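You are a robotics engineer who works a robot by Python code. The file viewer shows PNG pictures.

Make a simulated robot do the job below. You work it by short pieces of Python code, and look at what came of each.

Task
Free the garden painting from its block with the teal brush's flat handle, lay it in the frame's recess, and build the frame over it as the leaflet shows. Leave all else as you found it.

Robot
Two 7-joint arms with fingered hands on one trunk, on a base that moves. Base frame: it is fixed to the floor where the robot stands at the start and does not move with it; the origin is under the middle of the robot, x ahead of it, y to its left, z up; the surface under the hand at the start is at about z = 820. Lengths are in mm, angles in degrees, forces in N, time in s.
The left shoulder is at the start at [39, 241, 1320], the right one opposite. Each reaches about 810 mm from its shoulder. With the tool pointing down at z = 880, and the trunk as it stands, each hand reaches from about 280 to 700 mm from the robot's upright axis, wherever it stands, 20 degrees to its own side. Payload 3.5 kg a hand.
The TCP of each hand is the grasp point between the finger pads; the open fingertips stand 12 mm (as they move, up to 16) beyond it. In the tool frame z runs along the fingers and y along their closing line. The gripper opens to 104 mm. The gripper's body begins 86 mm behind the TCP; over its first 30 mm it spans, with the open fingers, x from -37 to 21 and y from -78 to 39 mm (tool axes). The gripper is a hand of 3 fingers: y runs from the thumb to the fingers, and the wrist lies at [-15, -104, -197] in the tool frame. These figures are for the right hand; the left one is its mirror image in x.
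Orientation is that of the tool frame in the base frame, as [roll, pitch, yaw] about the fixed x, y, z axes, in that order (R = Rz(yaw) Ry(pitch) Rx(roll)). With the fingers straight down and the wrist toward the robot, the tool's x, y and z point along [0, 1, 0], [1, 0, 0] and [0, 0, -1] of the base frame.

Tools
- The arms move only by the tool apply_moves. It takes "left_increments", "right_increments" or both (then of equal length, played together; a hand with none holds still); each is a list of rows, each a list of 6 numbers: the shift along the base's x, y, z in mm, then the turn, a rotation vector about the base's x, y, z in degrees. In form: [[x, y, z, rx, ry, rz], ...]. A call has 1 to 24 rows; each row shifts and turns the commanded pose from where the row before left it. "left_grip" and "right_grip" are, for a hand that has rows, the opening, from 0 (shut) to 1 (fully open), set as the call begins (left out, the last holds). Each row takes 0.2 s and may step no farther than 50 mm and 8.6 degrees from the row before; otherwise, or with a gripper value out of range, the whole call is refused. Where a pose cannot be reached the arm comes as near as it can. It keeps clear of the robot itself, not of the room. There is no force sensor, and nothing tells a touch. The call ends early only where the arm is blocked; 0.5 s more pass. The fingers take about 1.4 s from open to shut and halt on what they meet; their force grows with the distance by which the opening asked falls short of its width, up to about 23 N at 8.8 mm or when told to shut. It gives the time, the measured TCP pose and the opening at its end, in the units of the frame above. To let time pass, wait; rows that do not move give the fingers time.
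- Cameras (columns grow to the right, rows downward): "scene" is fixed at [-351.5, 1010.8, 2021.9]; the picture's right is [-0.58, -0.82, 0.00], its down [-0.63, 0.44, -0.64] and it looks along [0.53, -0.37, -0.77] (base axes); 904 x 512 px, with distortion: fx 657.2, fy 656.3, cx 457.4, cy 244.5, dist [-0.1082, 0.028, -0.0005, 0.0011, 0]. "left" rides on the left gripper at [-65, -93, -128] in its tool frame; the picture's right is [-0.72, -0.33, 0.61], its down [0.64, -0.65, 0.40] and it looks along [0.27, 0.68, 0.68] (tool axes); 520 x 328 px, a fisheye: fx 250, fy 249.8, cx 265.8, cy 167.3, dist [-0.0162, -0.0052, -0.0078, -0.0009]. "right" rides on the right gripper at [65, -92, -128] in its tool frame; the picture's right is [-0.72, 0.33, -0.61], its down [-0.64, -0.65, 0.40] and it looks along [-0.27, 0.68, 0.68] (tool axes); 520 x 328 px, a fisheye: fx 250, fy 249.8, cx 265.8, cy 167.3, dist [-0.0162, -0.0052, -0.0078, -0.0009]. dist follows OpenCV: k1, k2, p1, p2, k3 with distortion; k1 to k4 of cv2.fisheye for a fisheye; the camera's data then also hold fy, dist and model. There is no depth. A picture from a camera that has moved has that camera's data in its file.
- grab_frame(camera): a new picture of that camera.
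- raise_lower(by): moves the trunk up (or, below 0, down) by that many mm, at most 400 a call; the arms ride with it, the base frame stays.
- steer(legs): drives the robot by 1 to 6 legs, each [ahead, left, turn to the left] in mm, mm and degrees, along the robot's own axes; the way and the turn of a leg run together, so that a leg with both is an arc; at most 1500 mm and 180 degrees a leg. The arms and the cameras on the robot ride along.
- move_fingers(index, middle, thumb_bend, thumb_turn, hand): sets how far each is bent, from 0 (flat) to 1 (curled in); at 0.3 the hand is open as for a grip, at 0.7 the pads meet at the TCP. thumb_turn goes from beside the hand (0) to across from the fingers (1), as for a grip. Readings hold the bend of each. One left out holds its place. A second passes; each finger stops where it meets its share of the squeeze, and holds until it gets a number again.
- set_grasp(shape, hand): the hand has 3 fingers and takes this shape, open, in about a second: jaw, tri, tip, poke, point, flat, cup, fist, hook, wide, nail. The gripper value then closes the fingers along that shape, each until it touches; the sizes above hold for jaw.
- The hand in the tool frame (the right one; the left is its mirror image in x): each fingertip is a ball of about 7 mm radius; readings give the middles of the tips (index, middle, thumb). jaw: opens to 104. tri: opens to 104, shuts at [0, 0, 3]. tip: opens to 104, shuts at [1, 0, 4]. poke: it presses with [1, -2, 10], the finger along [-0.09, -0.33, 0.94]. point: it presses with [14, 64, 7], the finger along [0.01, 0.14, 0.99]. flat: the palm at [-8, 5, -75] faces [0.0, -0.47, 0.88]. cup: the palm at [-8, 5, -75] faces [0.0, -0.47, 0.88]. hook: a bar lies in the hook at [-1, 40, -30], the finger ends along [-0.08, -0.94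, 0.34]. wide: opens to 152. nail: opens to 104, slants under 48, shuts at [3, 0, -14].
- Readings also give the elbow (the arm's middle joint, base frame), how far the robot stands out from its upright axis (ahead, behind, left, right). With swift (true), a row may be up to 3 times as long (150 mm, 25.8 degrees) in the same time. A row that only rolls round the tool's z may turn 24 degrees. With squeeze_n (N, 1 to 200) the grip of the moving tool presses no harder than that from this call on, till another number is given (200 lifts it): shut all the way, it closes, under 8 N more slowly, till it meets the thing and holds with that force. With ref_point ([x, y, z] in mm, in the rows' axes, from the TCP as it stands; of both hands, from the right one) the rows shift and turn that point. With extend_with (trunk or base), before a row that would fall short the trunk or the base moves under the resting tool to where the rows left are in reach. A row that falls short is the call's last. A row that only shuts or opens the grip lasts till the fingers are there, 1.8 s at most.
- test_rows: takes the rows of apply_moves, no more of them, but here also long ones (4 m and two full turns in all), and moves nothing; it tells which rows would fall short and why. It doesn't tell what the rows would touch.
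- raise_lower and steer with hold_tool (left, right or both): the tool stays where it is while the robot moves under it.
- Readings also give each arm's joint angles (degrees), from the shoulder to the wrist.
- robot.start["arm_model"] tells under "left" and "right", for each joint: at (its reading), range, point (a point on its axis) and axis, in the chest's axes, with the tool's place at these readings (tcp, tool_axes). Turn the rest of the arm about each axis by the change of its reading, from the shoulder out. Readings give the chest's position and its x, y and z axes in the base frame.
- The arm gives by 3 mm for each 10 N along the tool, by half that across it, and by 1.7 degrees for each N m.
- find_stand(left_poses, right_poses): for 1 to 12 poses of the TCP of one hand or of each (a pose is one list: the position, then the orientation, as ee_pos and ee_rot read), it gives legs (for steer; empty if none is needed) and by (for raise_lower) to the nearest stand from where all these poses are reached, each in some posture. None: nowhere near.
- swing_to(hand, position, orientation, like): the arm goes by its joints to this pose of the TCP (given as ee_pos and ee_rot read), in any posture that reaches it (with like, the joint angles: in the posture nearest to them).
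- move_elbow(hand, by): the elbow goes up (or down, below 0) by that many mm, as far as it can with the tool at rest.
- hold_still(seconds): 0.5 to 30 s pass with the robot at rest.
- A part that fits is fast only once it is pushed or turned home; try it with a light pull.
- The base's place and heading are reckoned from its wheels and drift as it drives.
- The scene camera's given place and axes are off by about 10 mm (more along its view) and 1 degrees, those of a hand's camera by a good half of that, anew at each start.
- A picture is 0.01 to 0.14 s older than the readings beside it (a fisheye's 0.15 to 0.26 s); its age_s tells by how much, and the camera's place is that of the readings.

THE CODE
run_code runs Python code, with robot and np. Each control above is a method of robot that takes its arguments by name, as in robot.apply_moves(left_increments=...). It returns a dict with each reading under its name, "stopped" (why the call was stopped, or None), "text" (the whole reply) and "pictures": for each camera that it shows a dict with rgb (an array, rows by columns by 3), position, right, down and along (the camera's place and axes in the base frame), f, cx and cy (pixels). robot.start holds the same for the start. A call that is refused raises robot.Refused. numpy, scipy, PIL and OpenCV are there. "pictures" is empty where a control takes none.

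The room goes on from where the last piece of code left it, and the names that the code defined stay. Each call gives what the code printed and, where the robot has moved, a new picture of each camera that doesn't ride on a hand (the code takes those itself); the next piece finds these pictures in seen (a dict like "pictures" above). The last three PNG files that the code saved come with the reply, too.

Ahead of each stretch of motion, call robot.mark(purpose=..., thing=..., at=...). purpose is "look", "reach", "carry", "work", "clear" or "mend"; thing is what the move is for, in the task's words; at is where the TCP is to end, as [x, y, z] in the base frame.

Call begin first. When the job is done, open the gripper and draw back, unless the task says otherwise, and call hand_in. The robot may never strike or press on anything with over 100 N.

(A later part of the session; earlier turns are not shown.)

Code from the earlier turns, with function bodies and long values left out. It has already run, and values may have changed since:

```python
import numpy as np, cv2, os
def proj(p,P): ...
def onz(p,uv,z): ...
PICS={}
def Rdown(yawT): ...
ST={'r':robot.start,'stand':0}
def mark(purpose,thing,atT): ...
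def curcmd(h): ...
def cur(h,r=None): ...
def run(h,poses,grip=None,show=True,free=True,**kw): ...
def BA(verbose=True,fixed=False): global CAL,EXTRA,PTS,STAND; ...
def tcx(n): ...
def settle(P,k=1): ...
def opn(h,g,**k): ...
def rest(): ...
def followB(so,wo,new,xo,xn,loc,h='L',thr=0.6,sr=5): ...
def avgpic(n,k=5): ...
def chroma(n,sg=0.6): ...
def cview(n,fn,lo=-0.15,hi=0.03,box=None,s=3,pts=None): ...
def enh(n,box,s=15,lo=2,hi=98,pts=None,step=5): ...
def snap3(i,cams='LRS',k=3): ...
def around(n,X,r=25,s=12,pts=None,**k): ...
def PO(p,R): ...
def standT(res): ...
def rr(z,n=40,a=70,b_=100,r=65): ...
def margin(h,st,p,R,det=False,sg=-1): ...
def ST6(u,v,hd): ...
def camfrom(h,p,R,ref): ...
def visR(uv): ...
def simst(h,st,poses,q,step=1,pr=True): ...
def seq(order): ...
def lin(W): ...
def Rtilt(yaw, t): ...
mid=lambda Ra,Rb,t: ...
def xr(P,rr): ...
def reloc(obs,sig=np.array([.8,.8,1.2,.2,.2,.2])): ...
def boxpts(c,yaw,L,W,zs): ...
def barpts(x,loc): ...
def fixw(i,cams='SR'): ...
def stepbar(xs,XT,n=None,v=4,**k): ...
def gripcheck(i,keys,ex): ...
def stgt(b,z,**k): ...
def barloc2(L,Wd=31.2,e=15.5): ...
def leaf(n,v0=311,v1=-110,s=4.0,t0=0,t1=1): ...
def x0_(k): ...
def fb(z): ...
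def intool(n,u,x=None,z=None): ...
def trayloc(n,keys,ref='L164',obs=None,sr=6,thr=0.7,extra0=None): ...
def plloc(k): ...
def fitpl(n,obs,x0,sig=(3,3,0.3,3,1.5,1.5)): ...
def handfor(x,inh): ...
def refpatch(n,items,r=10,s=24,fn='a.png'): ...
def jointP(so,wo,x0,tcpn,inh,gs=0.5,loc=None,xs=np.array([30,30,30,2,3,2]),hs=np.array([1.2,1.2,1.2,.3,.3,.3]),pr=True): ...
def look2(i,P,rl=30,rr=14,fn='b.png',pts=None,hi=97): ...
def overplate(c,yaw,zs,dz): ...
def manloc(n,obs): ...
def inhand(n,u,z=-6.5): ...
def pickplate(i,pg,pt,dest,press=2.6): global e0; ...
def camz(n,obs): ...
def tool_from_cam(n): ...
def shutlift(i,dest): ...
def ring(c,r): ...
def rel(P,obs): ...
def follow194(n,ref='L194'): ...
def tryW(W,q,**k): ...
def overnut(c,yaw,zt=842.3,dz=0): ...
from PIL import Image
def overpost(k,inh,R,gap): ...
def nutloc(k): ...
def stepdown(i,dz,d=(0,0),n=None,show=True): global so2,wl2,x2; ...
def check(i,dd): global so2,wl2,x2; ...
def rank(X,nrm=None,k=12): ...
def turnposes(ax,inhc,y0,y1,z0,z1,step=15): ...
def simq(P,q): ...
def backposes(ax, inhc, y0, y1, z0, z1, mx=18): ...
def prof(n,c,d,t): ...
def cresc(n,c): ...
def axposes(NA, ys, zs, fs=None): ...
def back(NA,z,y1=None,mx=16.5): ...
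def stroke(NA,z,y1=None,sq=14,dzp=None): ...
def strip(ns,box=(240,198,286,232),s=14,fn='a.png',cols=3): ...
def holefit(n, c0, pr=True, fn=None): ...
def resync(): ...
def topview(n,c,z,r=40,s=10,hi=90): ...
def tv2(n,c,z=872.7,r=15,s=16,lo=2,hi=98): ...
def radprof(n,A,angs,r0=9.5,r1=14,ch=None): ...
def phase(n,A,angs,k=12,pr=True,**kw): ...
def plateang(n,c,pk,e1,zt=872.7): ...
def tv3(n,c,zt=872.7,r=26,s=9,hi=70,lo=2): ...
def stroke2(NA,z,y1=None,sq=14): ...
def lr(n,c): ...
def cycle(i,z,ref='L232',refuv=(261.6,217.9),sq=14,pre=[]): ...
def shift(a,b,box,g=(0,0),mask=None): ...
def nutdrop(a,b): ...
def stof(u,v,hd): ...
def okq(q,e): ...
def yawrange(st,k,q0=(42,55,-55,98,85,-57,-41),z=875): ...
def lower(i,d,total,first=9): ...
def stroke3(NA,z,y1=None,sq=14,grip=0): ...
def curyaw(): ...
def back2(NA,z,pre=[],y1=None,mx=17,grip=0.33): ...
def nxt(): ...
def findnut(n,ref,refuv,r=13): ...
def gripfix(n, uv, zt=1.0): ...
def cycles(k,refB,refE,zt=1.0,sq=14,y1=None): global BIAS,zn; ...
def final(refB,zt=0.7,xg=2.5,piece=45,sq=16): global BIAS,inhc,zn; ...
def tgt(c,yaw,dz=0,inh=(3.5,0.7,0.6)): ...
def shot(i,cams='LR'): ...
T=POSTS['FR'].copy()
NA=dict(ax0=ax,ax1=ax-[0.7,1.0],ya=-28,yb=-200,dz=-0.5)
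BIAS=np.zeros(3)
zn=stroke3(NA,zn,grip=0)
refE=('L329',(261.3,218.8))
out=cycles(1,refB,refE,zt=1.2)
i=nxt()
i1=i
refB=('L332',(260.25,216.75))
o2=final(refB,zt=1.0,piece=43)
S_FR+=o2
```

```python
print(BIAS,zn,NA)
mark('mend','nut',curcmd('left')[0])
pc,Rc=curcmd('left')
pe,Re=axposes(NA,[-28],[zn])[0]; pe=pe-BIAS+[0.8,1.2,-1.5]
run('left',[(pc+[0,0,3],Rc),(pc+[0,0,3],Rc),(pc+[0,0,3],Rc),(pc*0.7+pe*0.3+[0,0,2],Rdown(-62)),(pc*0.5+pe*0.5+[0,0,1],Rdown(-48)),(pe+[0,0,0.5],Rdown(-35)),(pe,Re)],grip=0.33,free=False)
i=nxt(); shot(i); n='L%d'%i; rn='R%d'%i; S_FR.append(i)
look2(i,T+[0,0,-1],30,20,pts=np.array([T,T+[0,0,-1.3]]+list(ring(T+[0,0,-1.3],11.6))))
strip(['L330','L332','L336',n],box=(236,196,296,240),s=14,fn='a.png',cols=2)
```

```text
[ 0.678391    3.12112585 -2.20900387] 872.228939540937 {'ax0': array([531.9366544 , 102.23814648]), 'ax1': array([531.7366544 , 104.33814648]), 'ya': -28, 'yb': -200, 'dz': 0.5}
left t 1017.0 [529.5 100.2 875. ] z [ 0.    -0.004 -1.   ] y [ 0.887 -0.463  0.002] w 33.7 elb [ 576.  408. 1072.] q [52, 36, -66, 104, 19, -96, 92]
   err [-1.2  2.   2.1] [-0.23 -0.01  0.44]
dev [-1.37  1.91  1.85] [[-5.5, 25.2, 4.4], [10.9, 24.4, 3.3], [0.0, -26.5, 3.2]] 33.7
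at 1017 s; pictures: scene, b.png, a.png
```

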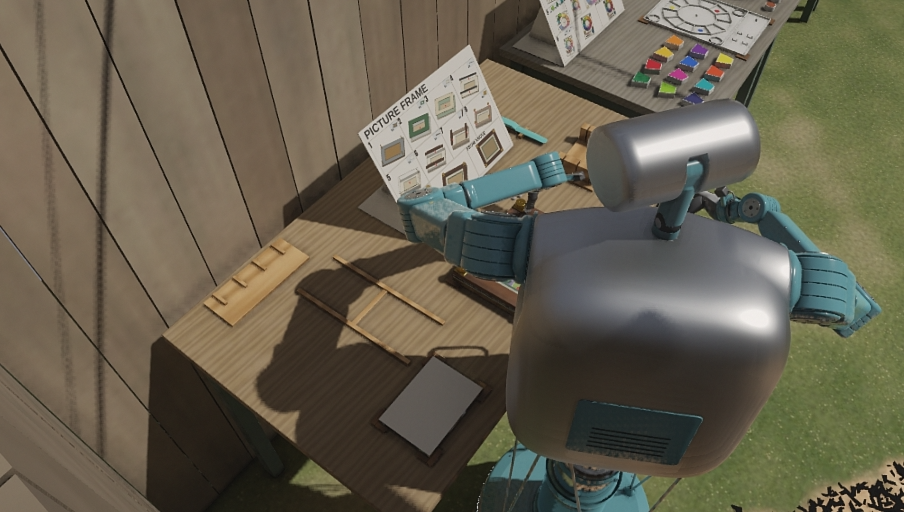

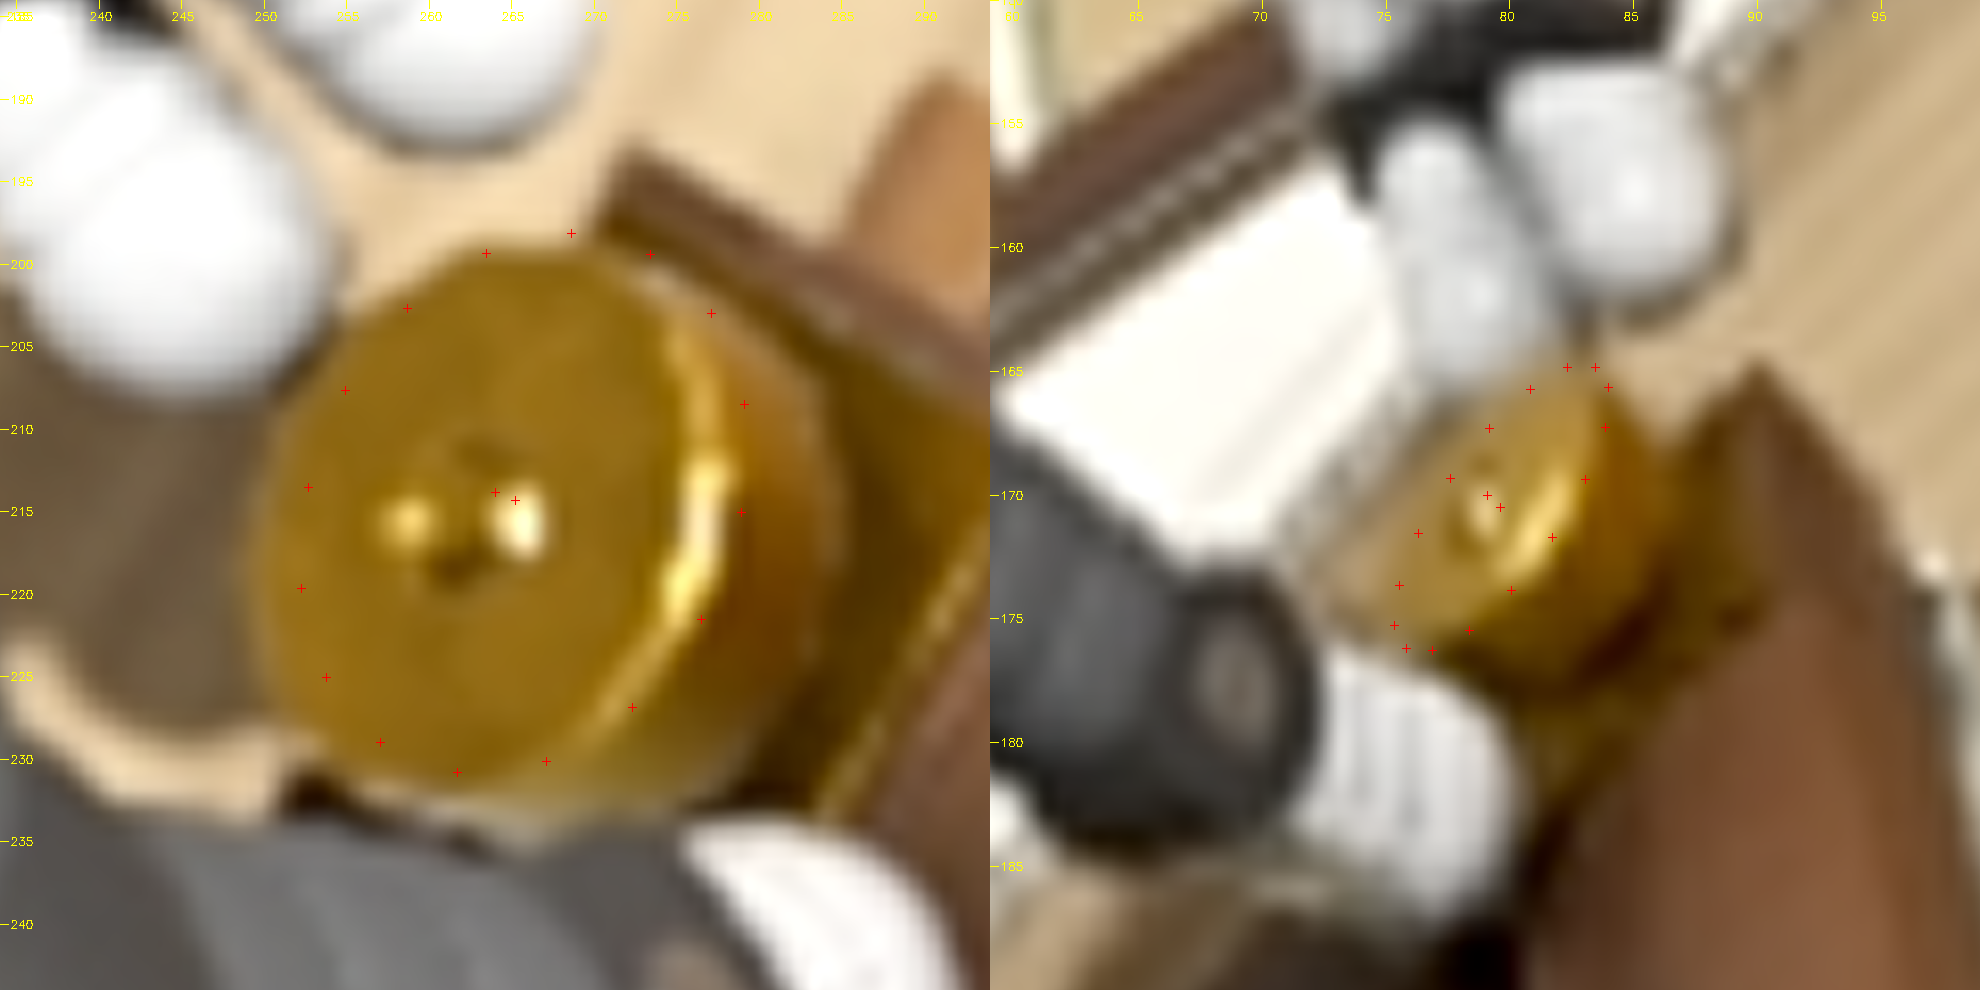

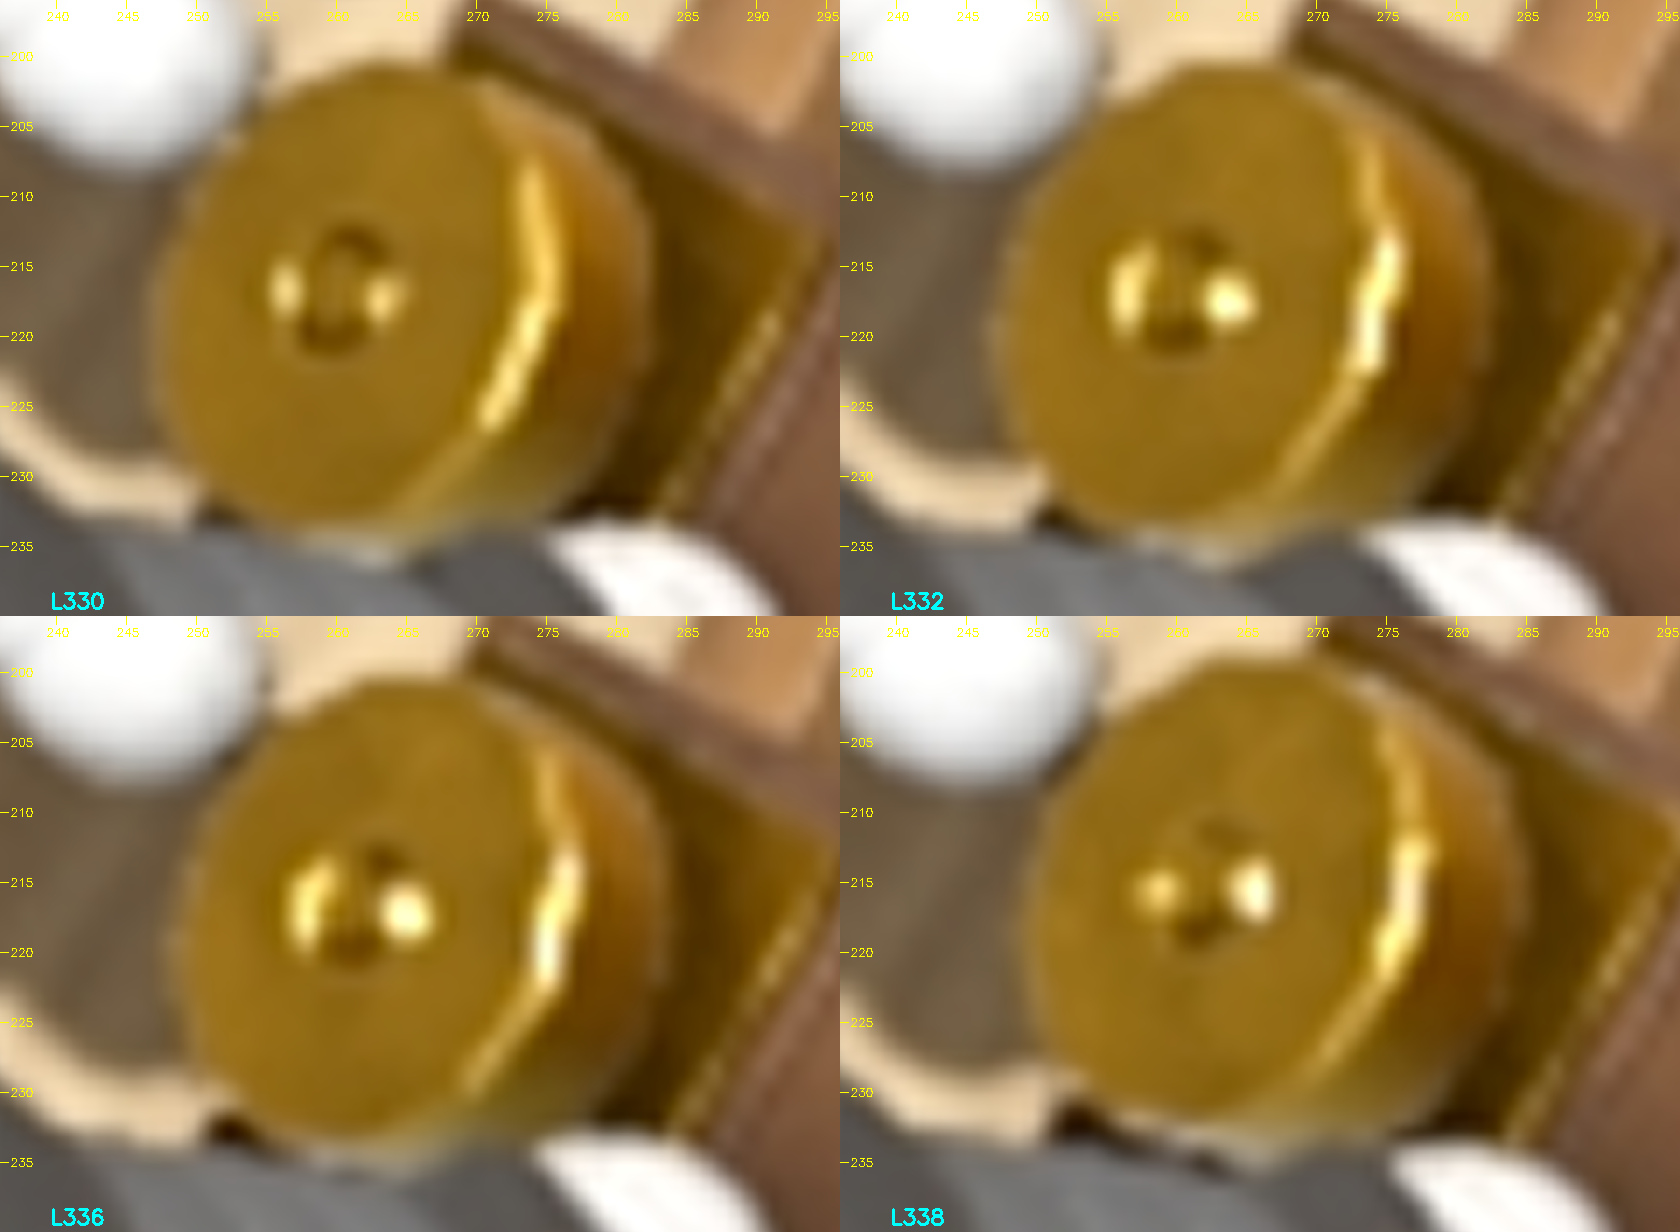

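```python
ims=[]
def tipsT(r):
    p,R=cur('left',r); return np.array([p+R@np.array(t) for t in r['left_fingertips']])
P=tipsT(ST['r']); print(P.round(1))
pts=np.vstack([P]+[P[0]+7*np.array([np.cos(a)*tcx(rn)['right']+np.sin(a)*tcx(rn)['down'] for a in np.linspace(0,6.28,13)])]+[P[2]+7*np.array([np.cos(a)*tcx(rn)['right']+np.sin(a)*tcx(rn)['down'] for a in np.linspace(0,6.28,13)])])
Image.fromarray(around(rn,T,r=22,s=30,pts=pts)).save('a.png')
for z in (0,1,2,3,4): print(z,inhand(n,(262.3,215.2),z).round(2))
# size of the nut in the L picture tells range: compare with L316
```

```text
[[549.1  83.5 870.5]
 [556.   98.4 871.5]
 [505.9 112.4 871.5]]
0 [1.49 0.23 0.  ]
1 [2.03 0.96 1.  ]
2 [2.56 1.69 2.  ]
3 [3.1  2.43 3.  ]
4 [3.63 3.16 4.  ]
at 1017 s; pictures: a.png
```

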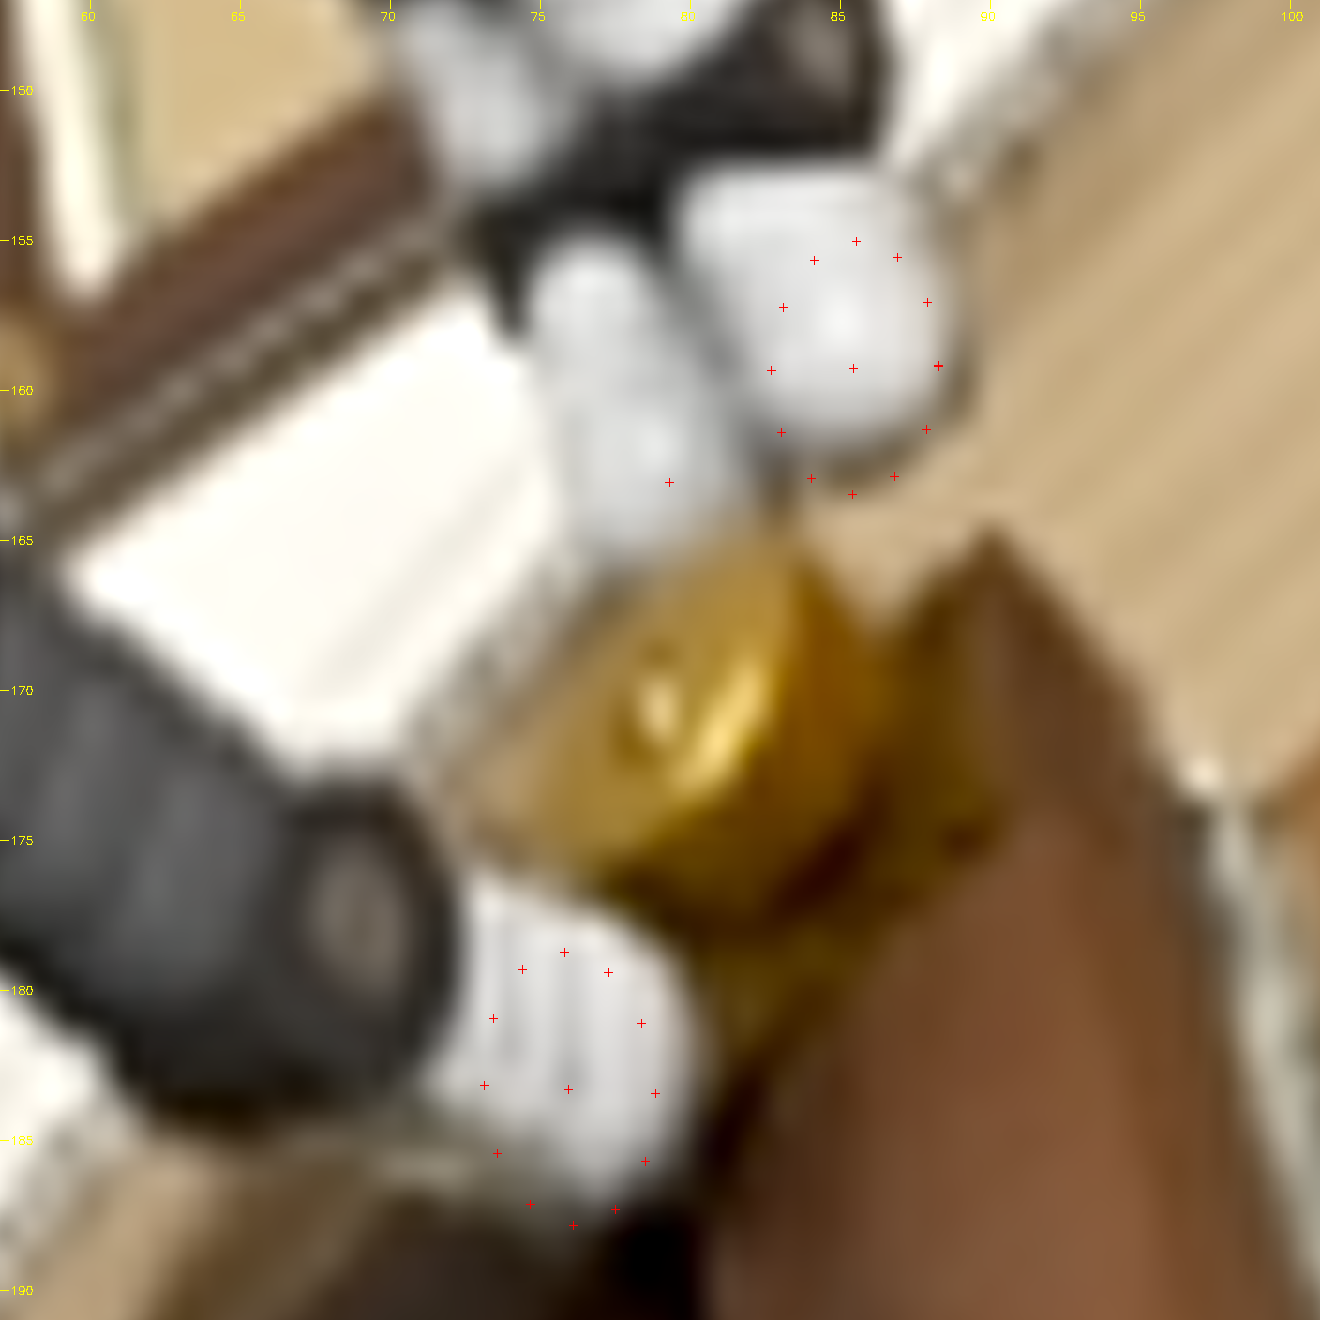

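```python
resync(); pc,Rc=curcmd('left'); print(pc)
ax=(pc+Rc@np.array([3.1,2.43,3]))[:2]
NA=dict(ax0=ax,ax1=ax+[-0.8,0.8],ya=-28,yb=-200,dz=0.3); BIAS=np.zeros(3); zn=pc[2]-2.6
pe,Re=axposes(NA,[-28],[zn])[0]; mark('reach','nut',pe)
run('left',[((pc+pe)/2,Re),(pe,Re)],free=False)
i=nxt(); shot(i); n='L%d'%i; i1=i
uv,sc=findnut(n,'L338',(262.3,215.2)); print(uv,sc,[inhand(n,uv,z).round(1) for z in (0,0.5,1,2)])
strip(['L338',n],box=(236,196,296,240),s=14,fn='a.png',cols=2)
```

```text
[529.33448082 100.11488481 874.78481286]
left t 1018.1 [532.4  99.1 871.1] z [ 0.001 -0.003 -1.   ] y [ 0.884 -0.467  0.002] w 33.7 elb [ 576.  408. 1072.] q [52, 37, -66, 103, 19, -95, 92]
   err [ 0.8 -0.5 -1.1] [-0.18 -0.06  0.17]
dev [ 0.83 -0.37 -1.11] [[-5.5, 25.2, 4.4], [10.9, 24.4, 3.3], [0.0, -26.5, 3.2]] 33.7
(261.0, 216.5) 0.9246234893798828 [array([ 2.4, -0.3,  0. ]), array([2.7, 0.1, 0.5]), array([3. , 0.5, 1. ]), array([3.5, 1.2, 2. ])]
at 1019 s; pictures: scene, a.png
```

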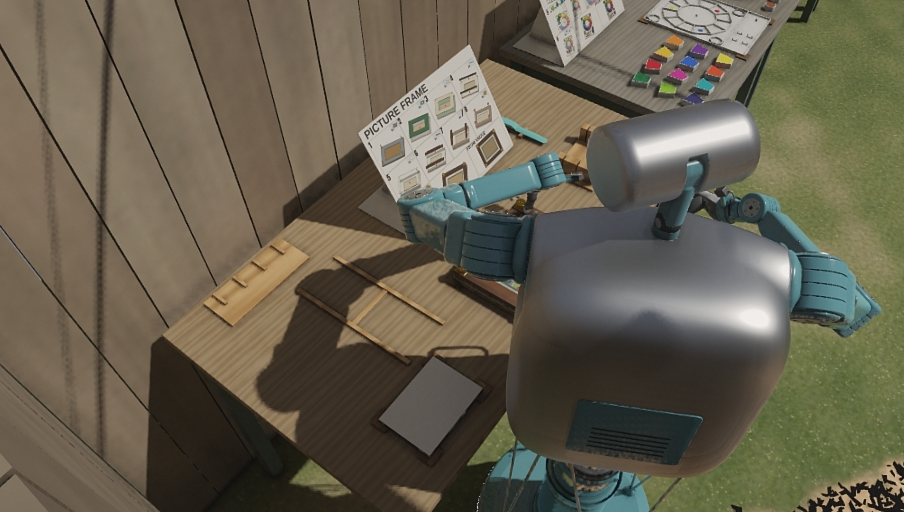

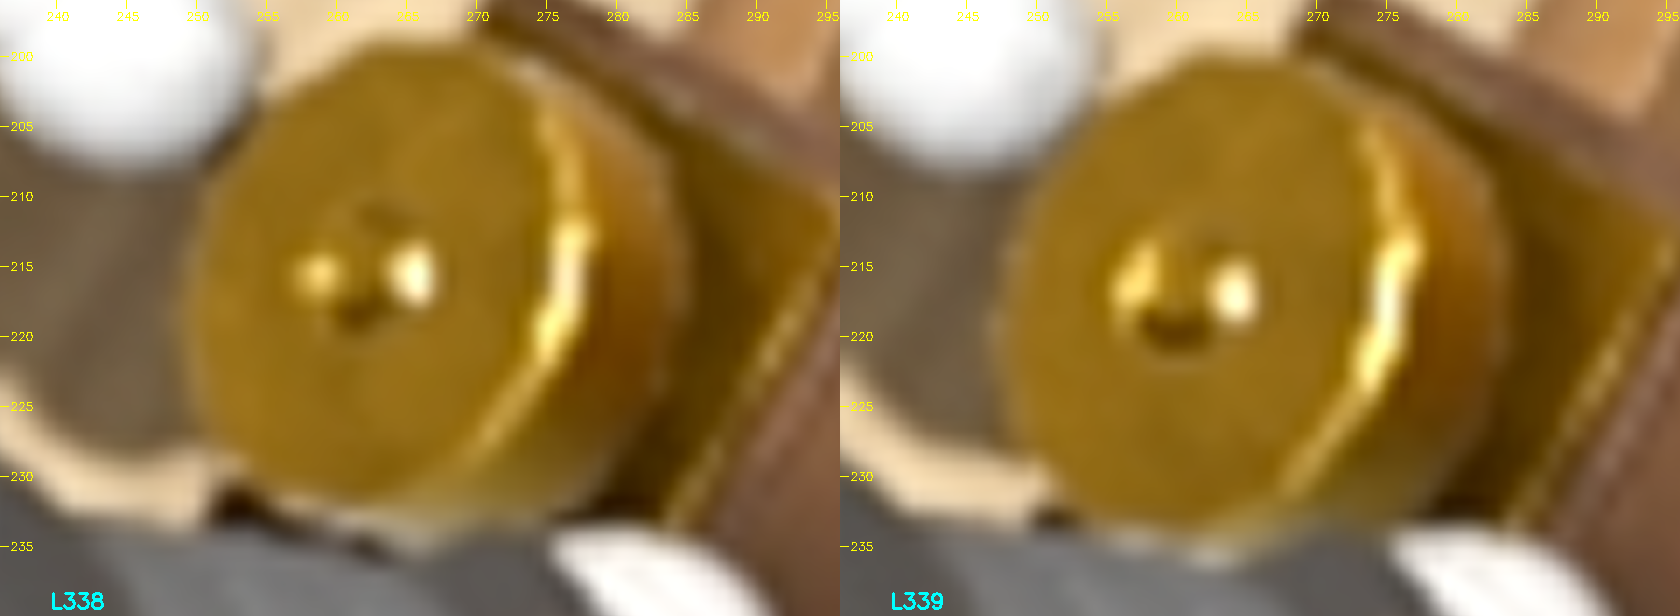

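```python
def pieces(ys,g=0,lim=-3.5):
    global zn
    out=[]
    for y in ys:
        zn=stroke3(NA,zn,y1=y,sq=16,grip=g); g=None
        r=ST['r']; i=nxt(); snap3(i,'LR',k=4); EXTRA['L%d'%i]=EXTRA['L284']; EXTRA['R%d'%i]=EXTRA['R284']; out.append(i)
        print('   ',y,r['left_fingertips'],r['left_grip_width'])
        dv=cur('left')[0]-curcmd('left')[0]
        if r['left_grip_width']<12.5 or r['left_fingertips'][2][1]>-12.5 or r['left_fingertips'][2][0]<lim or np.abs(dv).max()>4: print('GIVES'); break
    return out
out=pieces((-71,-114,-157,-200))
strip(['L%d'%k for k in [i1]+out],box=(236,196,296,240),s=11,fn='a.png',cols=3)
```

```text
left t 1021.1 [532.  100.6 871.5] z [ 0.006 -0.001 -1.   ] y [ 0.332 -0.943  0.002] w 14.5 elb [ 618.  463. 1110.] q [54, 51, -70, 107, 32, -61, 56]
   err [ 1.7 -0.7 -0.6] [-0.04 -0.32  0.38]
    -71 [[-7.0, 13.4, 4.8], [10.7, 11.1, 2.8], [-3.7, -16.8, 1.7]] 14.5
GIVES
at 1021 s; pictures: scene, a.png
```

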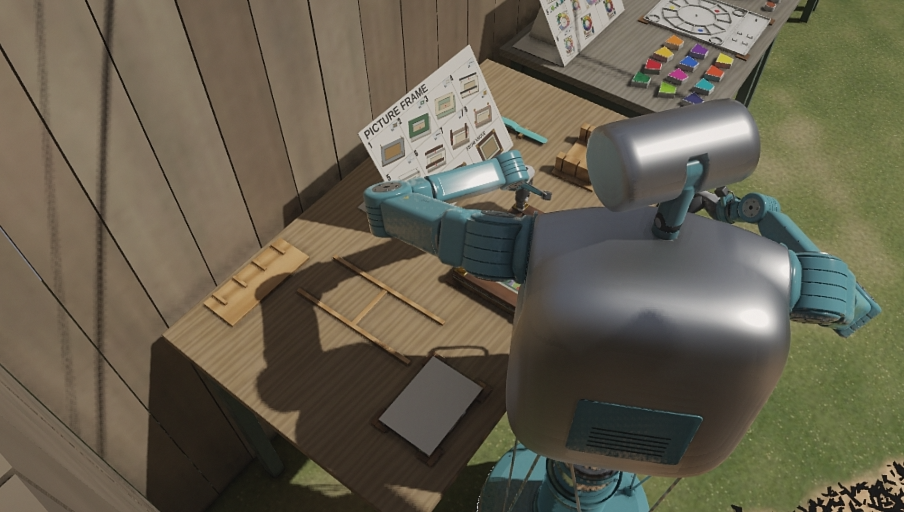

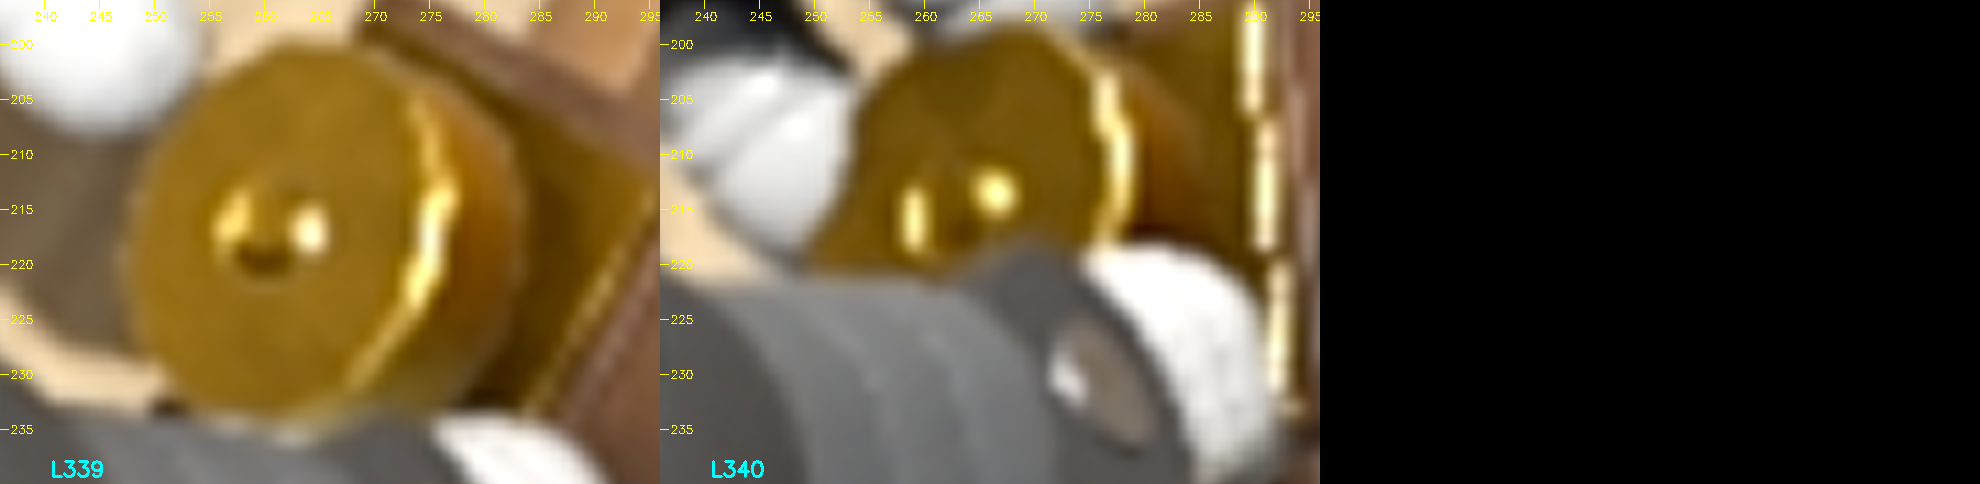

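```python
inhc=np.array([3.5,0.2,0])
out+=pieces((-100,-128),g=None,lim=-4.5)
strip(['L%d'%k for k in [i1]+out],box=(236,196,296,240),s=11,fn='a.png',cols=2)
strip(['R%d'%k for k in [i1]+out],box=(62,153,98,189),s=16,fn='b.png',cols=2)
```

```text
left t 1022.7 [529.7 100.8 871.9] z [ 0.    -0.004 -1.   ] y [-0.173 -0.985  0.004] w 14.5 elb [ 627.  469. 1132.] q [60, 54, -76, 100, 59, -42, 14]
   err [ 0.6 -2.  -0.2] [-0.24 -0.    0.01]
    -100 [[-6.2, 13.3, 4.0], [11.1, 12.2, 4.5], [-0.8, -17.3, 3.5]] 14.5
left t 1024.0 [530.9 103.  871.4] z [ 0.003 -0.006 -1.   ] y [-0.61  -0.793  0.003] w 15.1 elb [ 624.  447. 1138.] q [64, 52, -77, 88, 94, -46, -39]
   err [ 1.  -1.5 -0.6] [-0.32 -0.15  0.42]
    -128 [[-7.0, 12.7, 4.1], [11.1, 12.2, 4.5], [1.3, -18.0, 3.1]] 15.1
at 1024 s; pictures: scene, a.png, b.png
```

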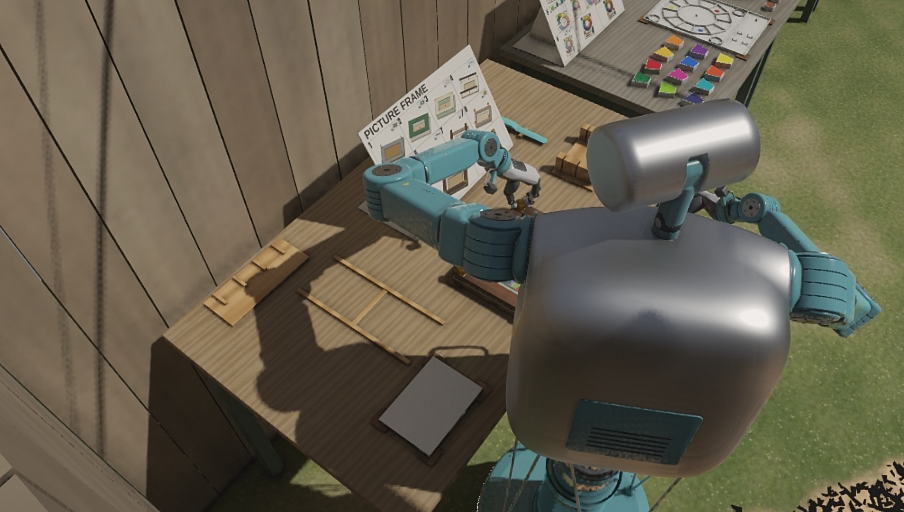

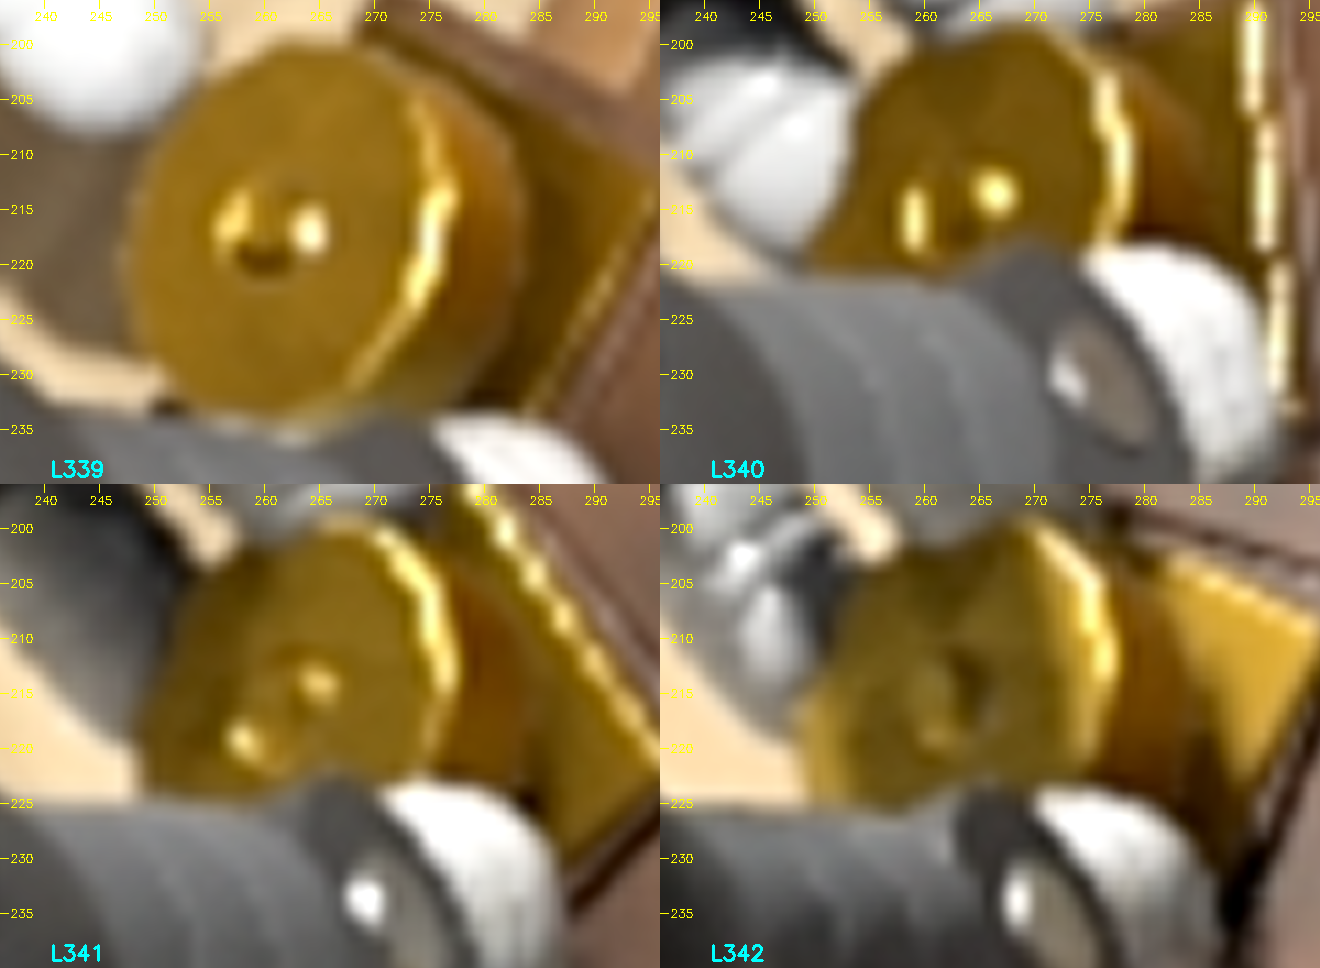

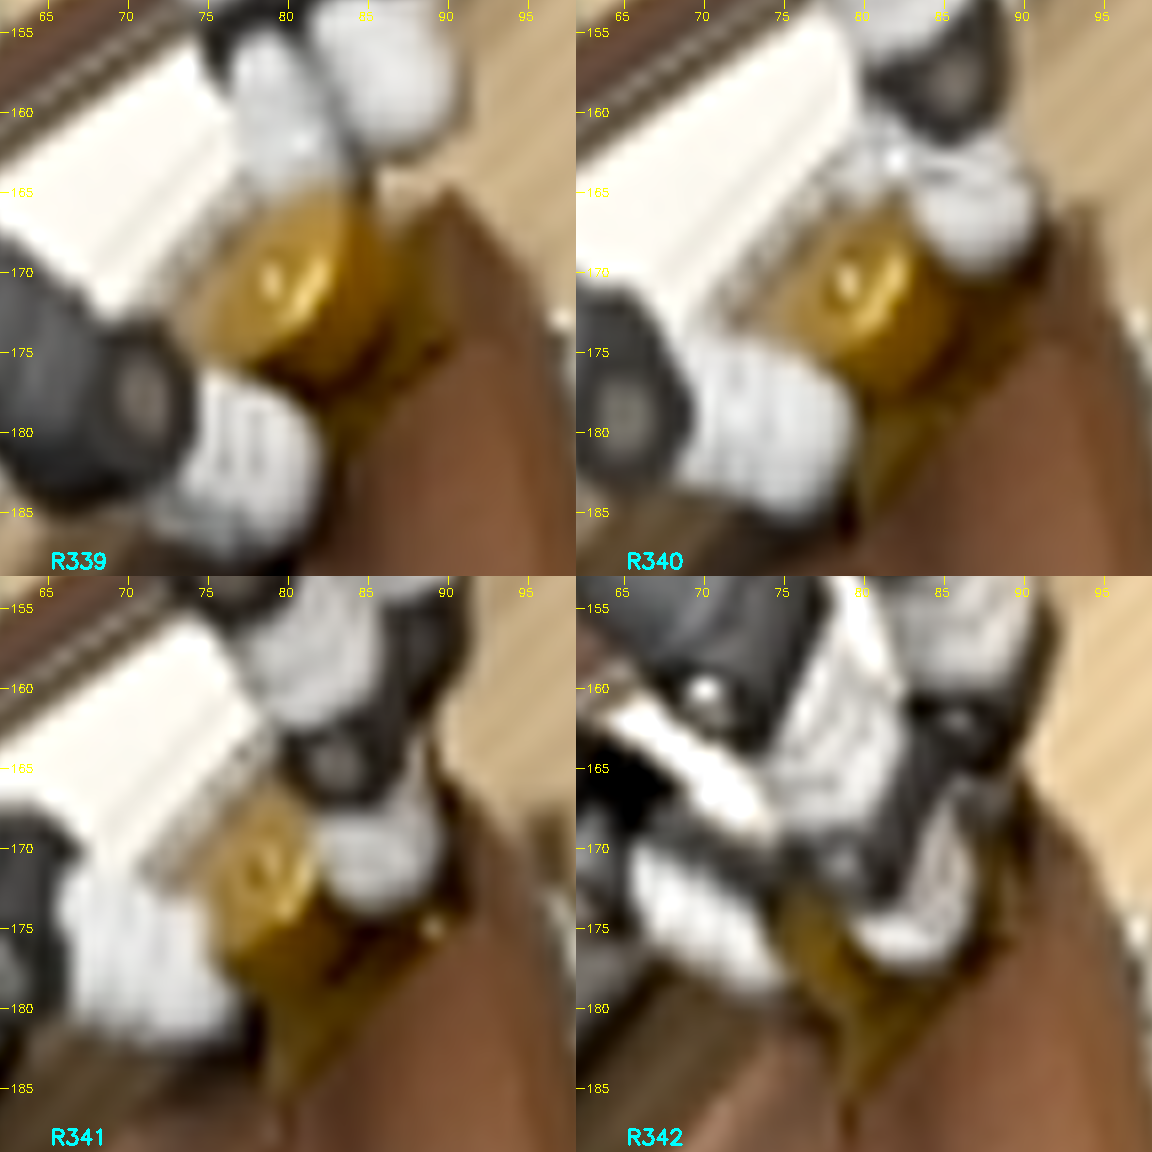

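```python
def polar(n,uv,z=871.5,r0=8.5,r1=14.5,na=360,nr=60):
    c=tcx(n); C=onz(c,uv,z)[0]; I=PICS[n].get('avg'); I=PICS[n]['rgb'].astype('f4') if I is None else I
    th=np.radians(np.arange(na)*360/na); rr=np.linspace(r0,r1,nr)
    X=C+np.stack([np.outer(rr,np.cos(th)),np.outer(rr,np.sin(th)),np.zeros((nr,na))],-1)
    U=proj(c,X.reshape(-1,3)).reshape(nr,na,2).astype('f4')
    return cv2.remap(I.astype('f4'),U[...,0],U[...,1],cv2.INTER_CUBIC),rr
def pshow(items,fn='a.png'):
    ims=[]
    for n,uv in items:
        P,rr=polar(n,uv,na=1800,nr=170); l,h=np.percentile(P,[2,99]); J=(np.clip((P-l)/(h-l),0,1)**0.8*255).astype('u1')[::-1].copy()
        for a in range(0,360,30): cv2.line(J,(a*5,0),(a*5,14),(0,255,255),1); cv2.putText(J,str(a),(a*5+3,14),0,0.45,(0,255,255),1)
        cv2.putText(J,n,(5,160),0,0.7,(0,255,0),2); ims.append(J); ims.append(np.zeros((4,1800,3),'u1'))
    Image.fromarray(np.vstack(ims)).save(fn)
pshow([('L330',(260.1,216.8)),('L332',(260.3,216.8)),('L336',(261.6,216.5)),('L338',(262.3,215.2)),('L339',(261,216.5)),('L340',(263,214.8)),('L341',(261.7,216.3)),('L342',(262,216))])
pshow([('L302',(258.3,218)),('L307',(260.8,217.3)),('L308',(260,217.3)),('L309',(260.3,217)),('L310',(259.6,217)),('L311',(259.6,216.7)),('L312',(261.3,212.8)),('L313',(260.8,215)),('L314',(261.6,214.2))],fn='b.png')
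```

```text
at 1024 s; pictures: a.png, b.png
```

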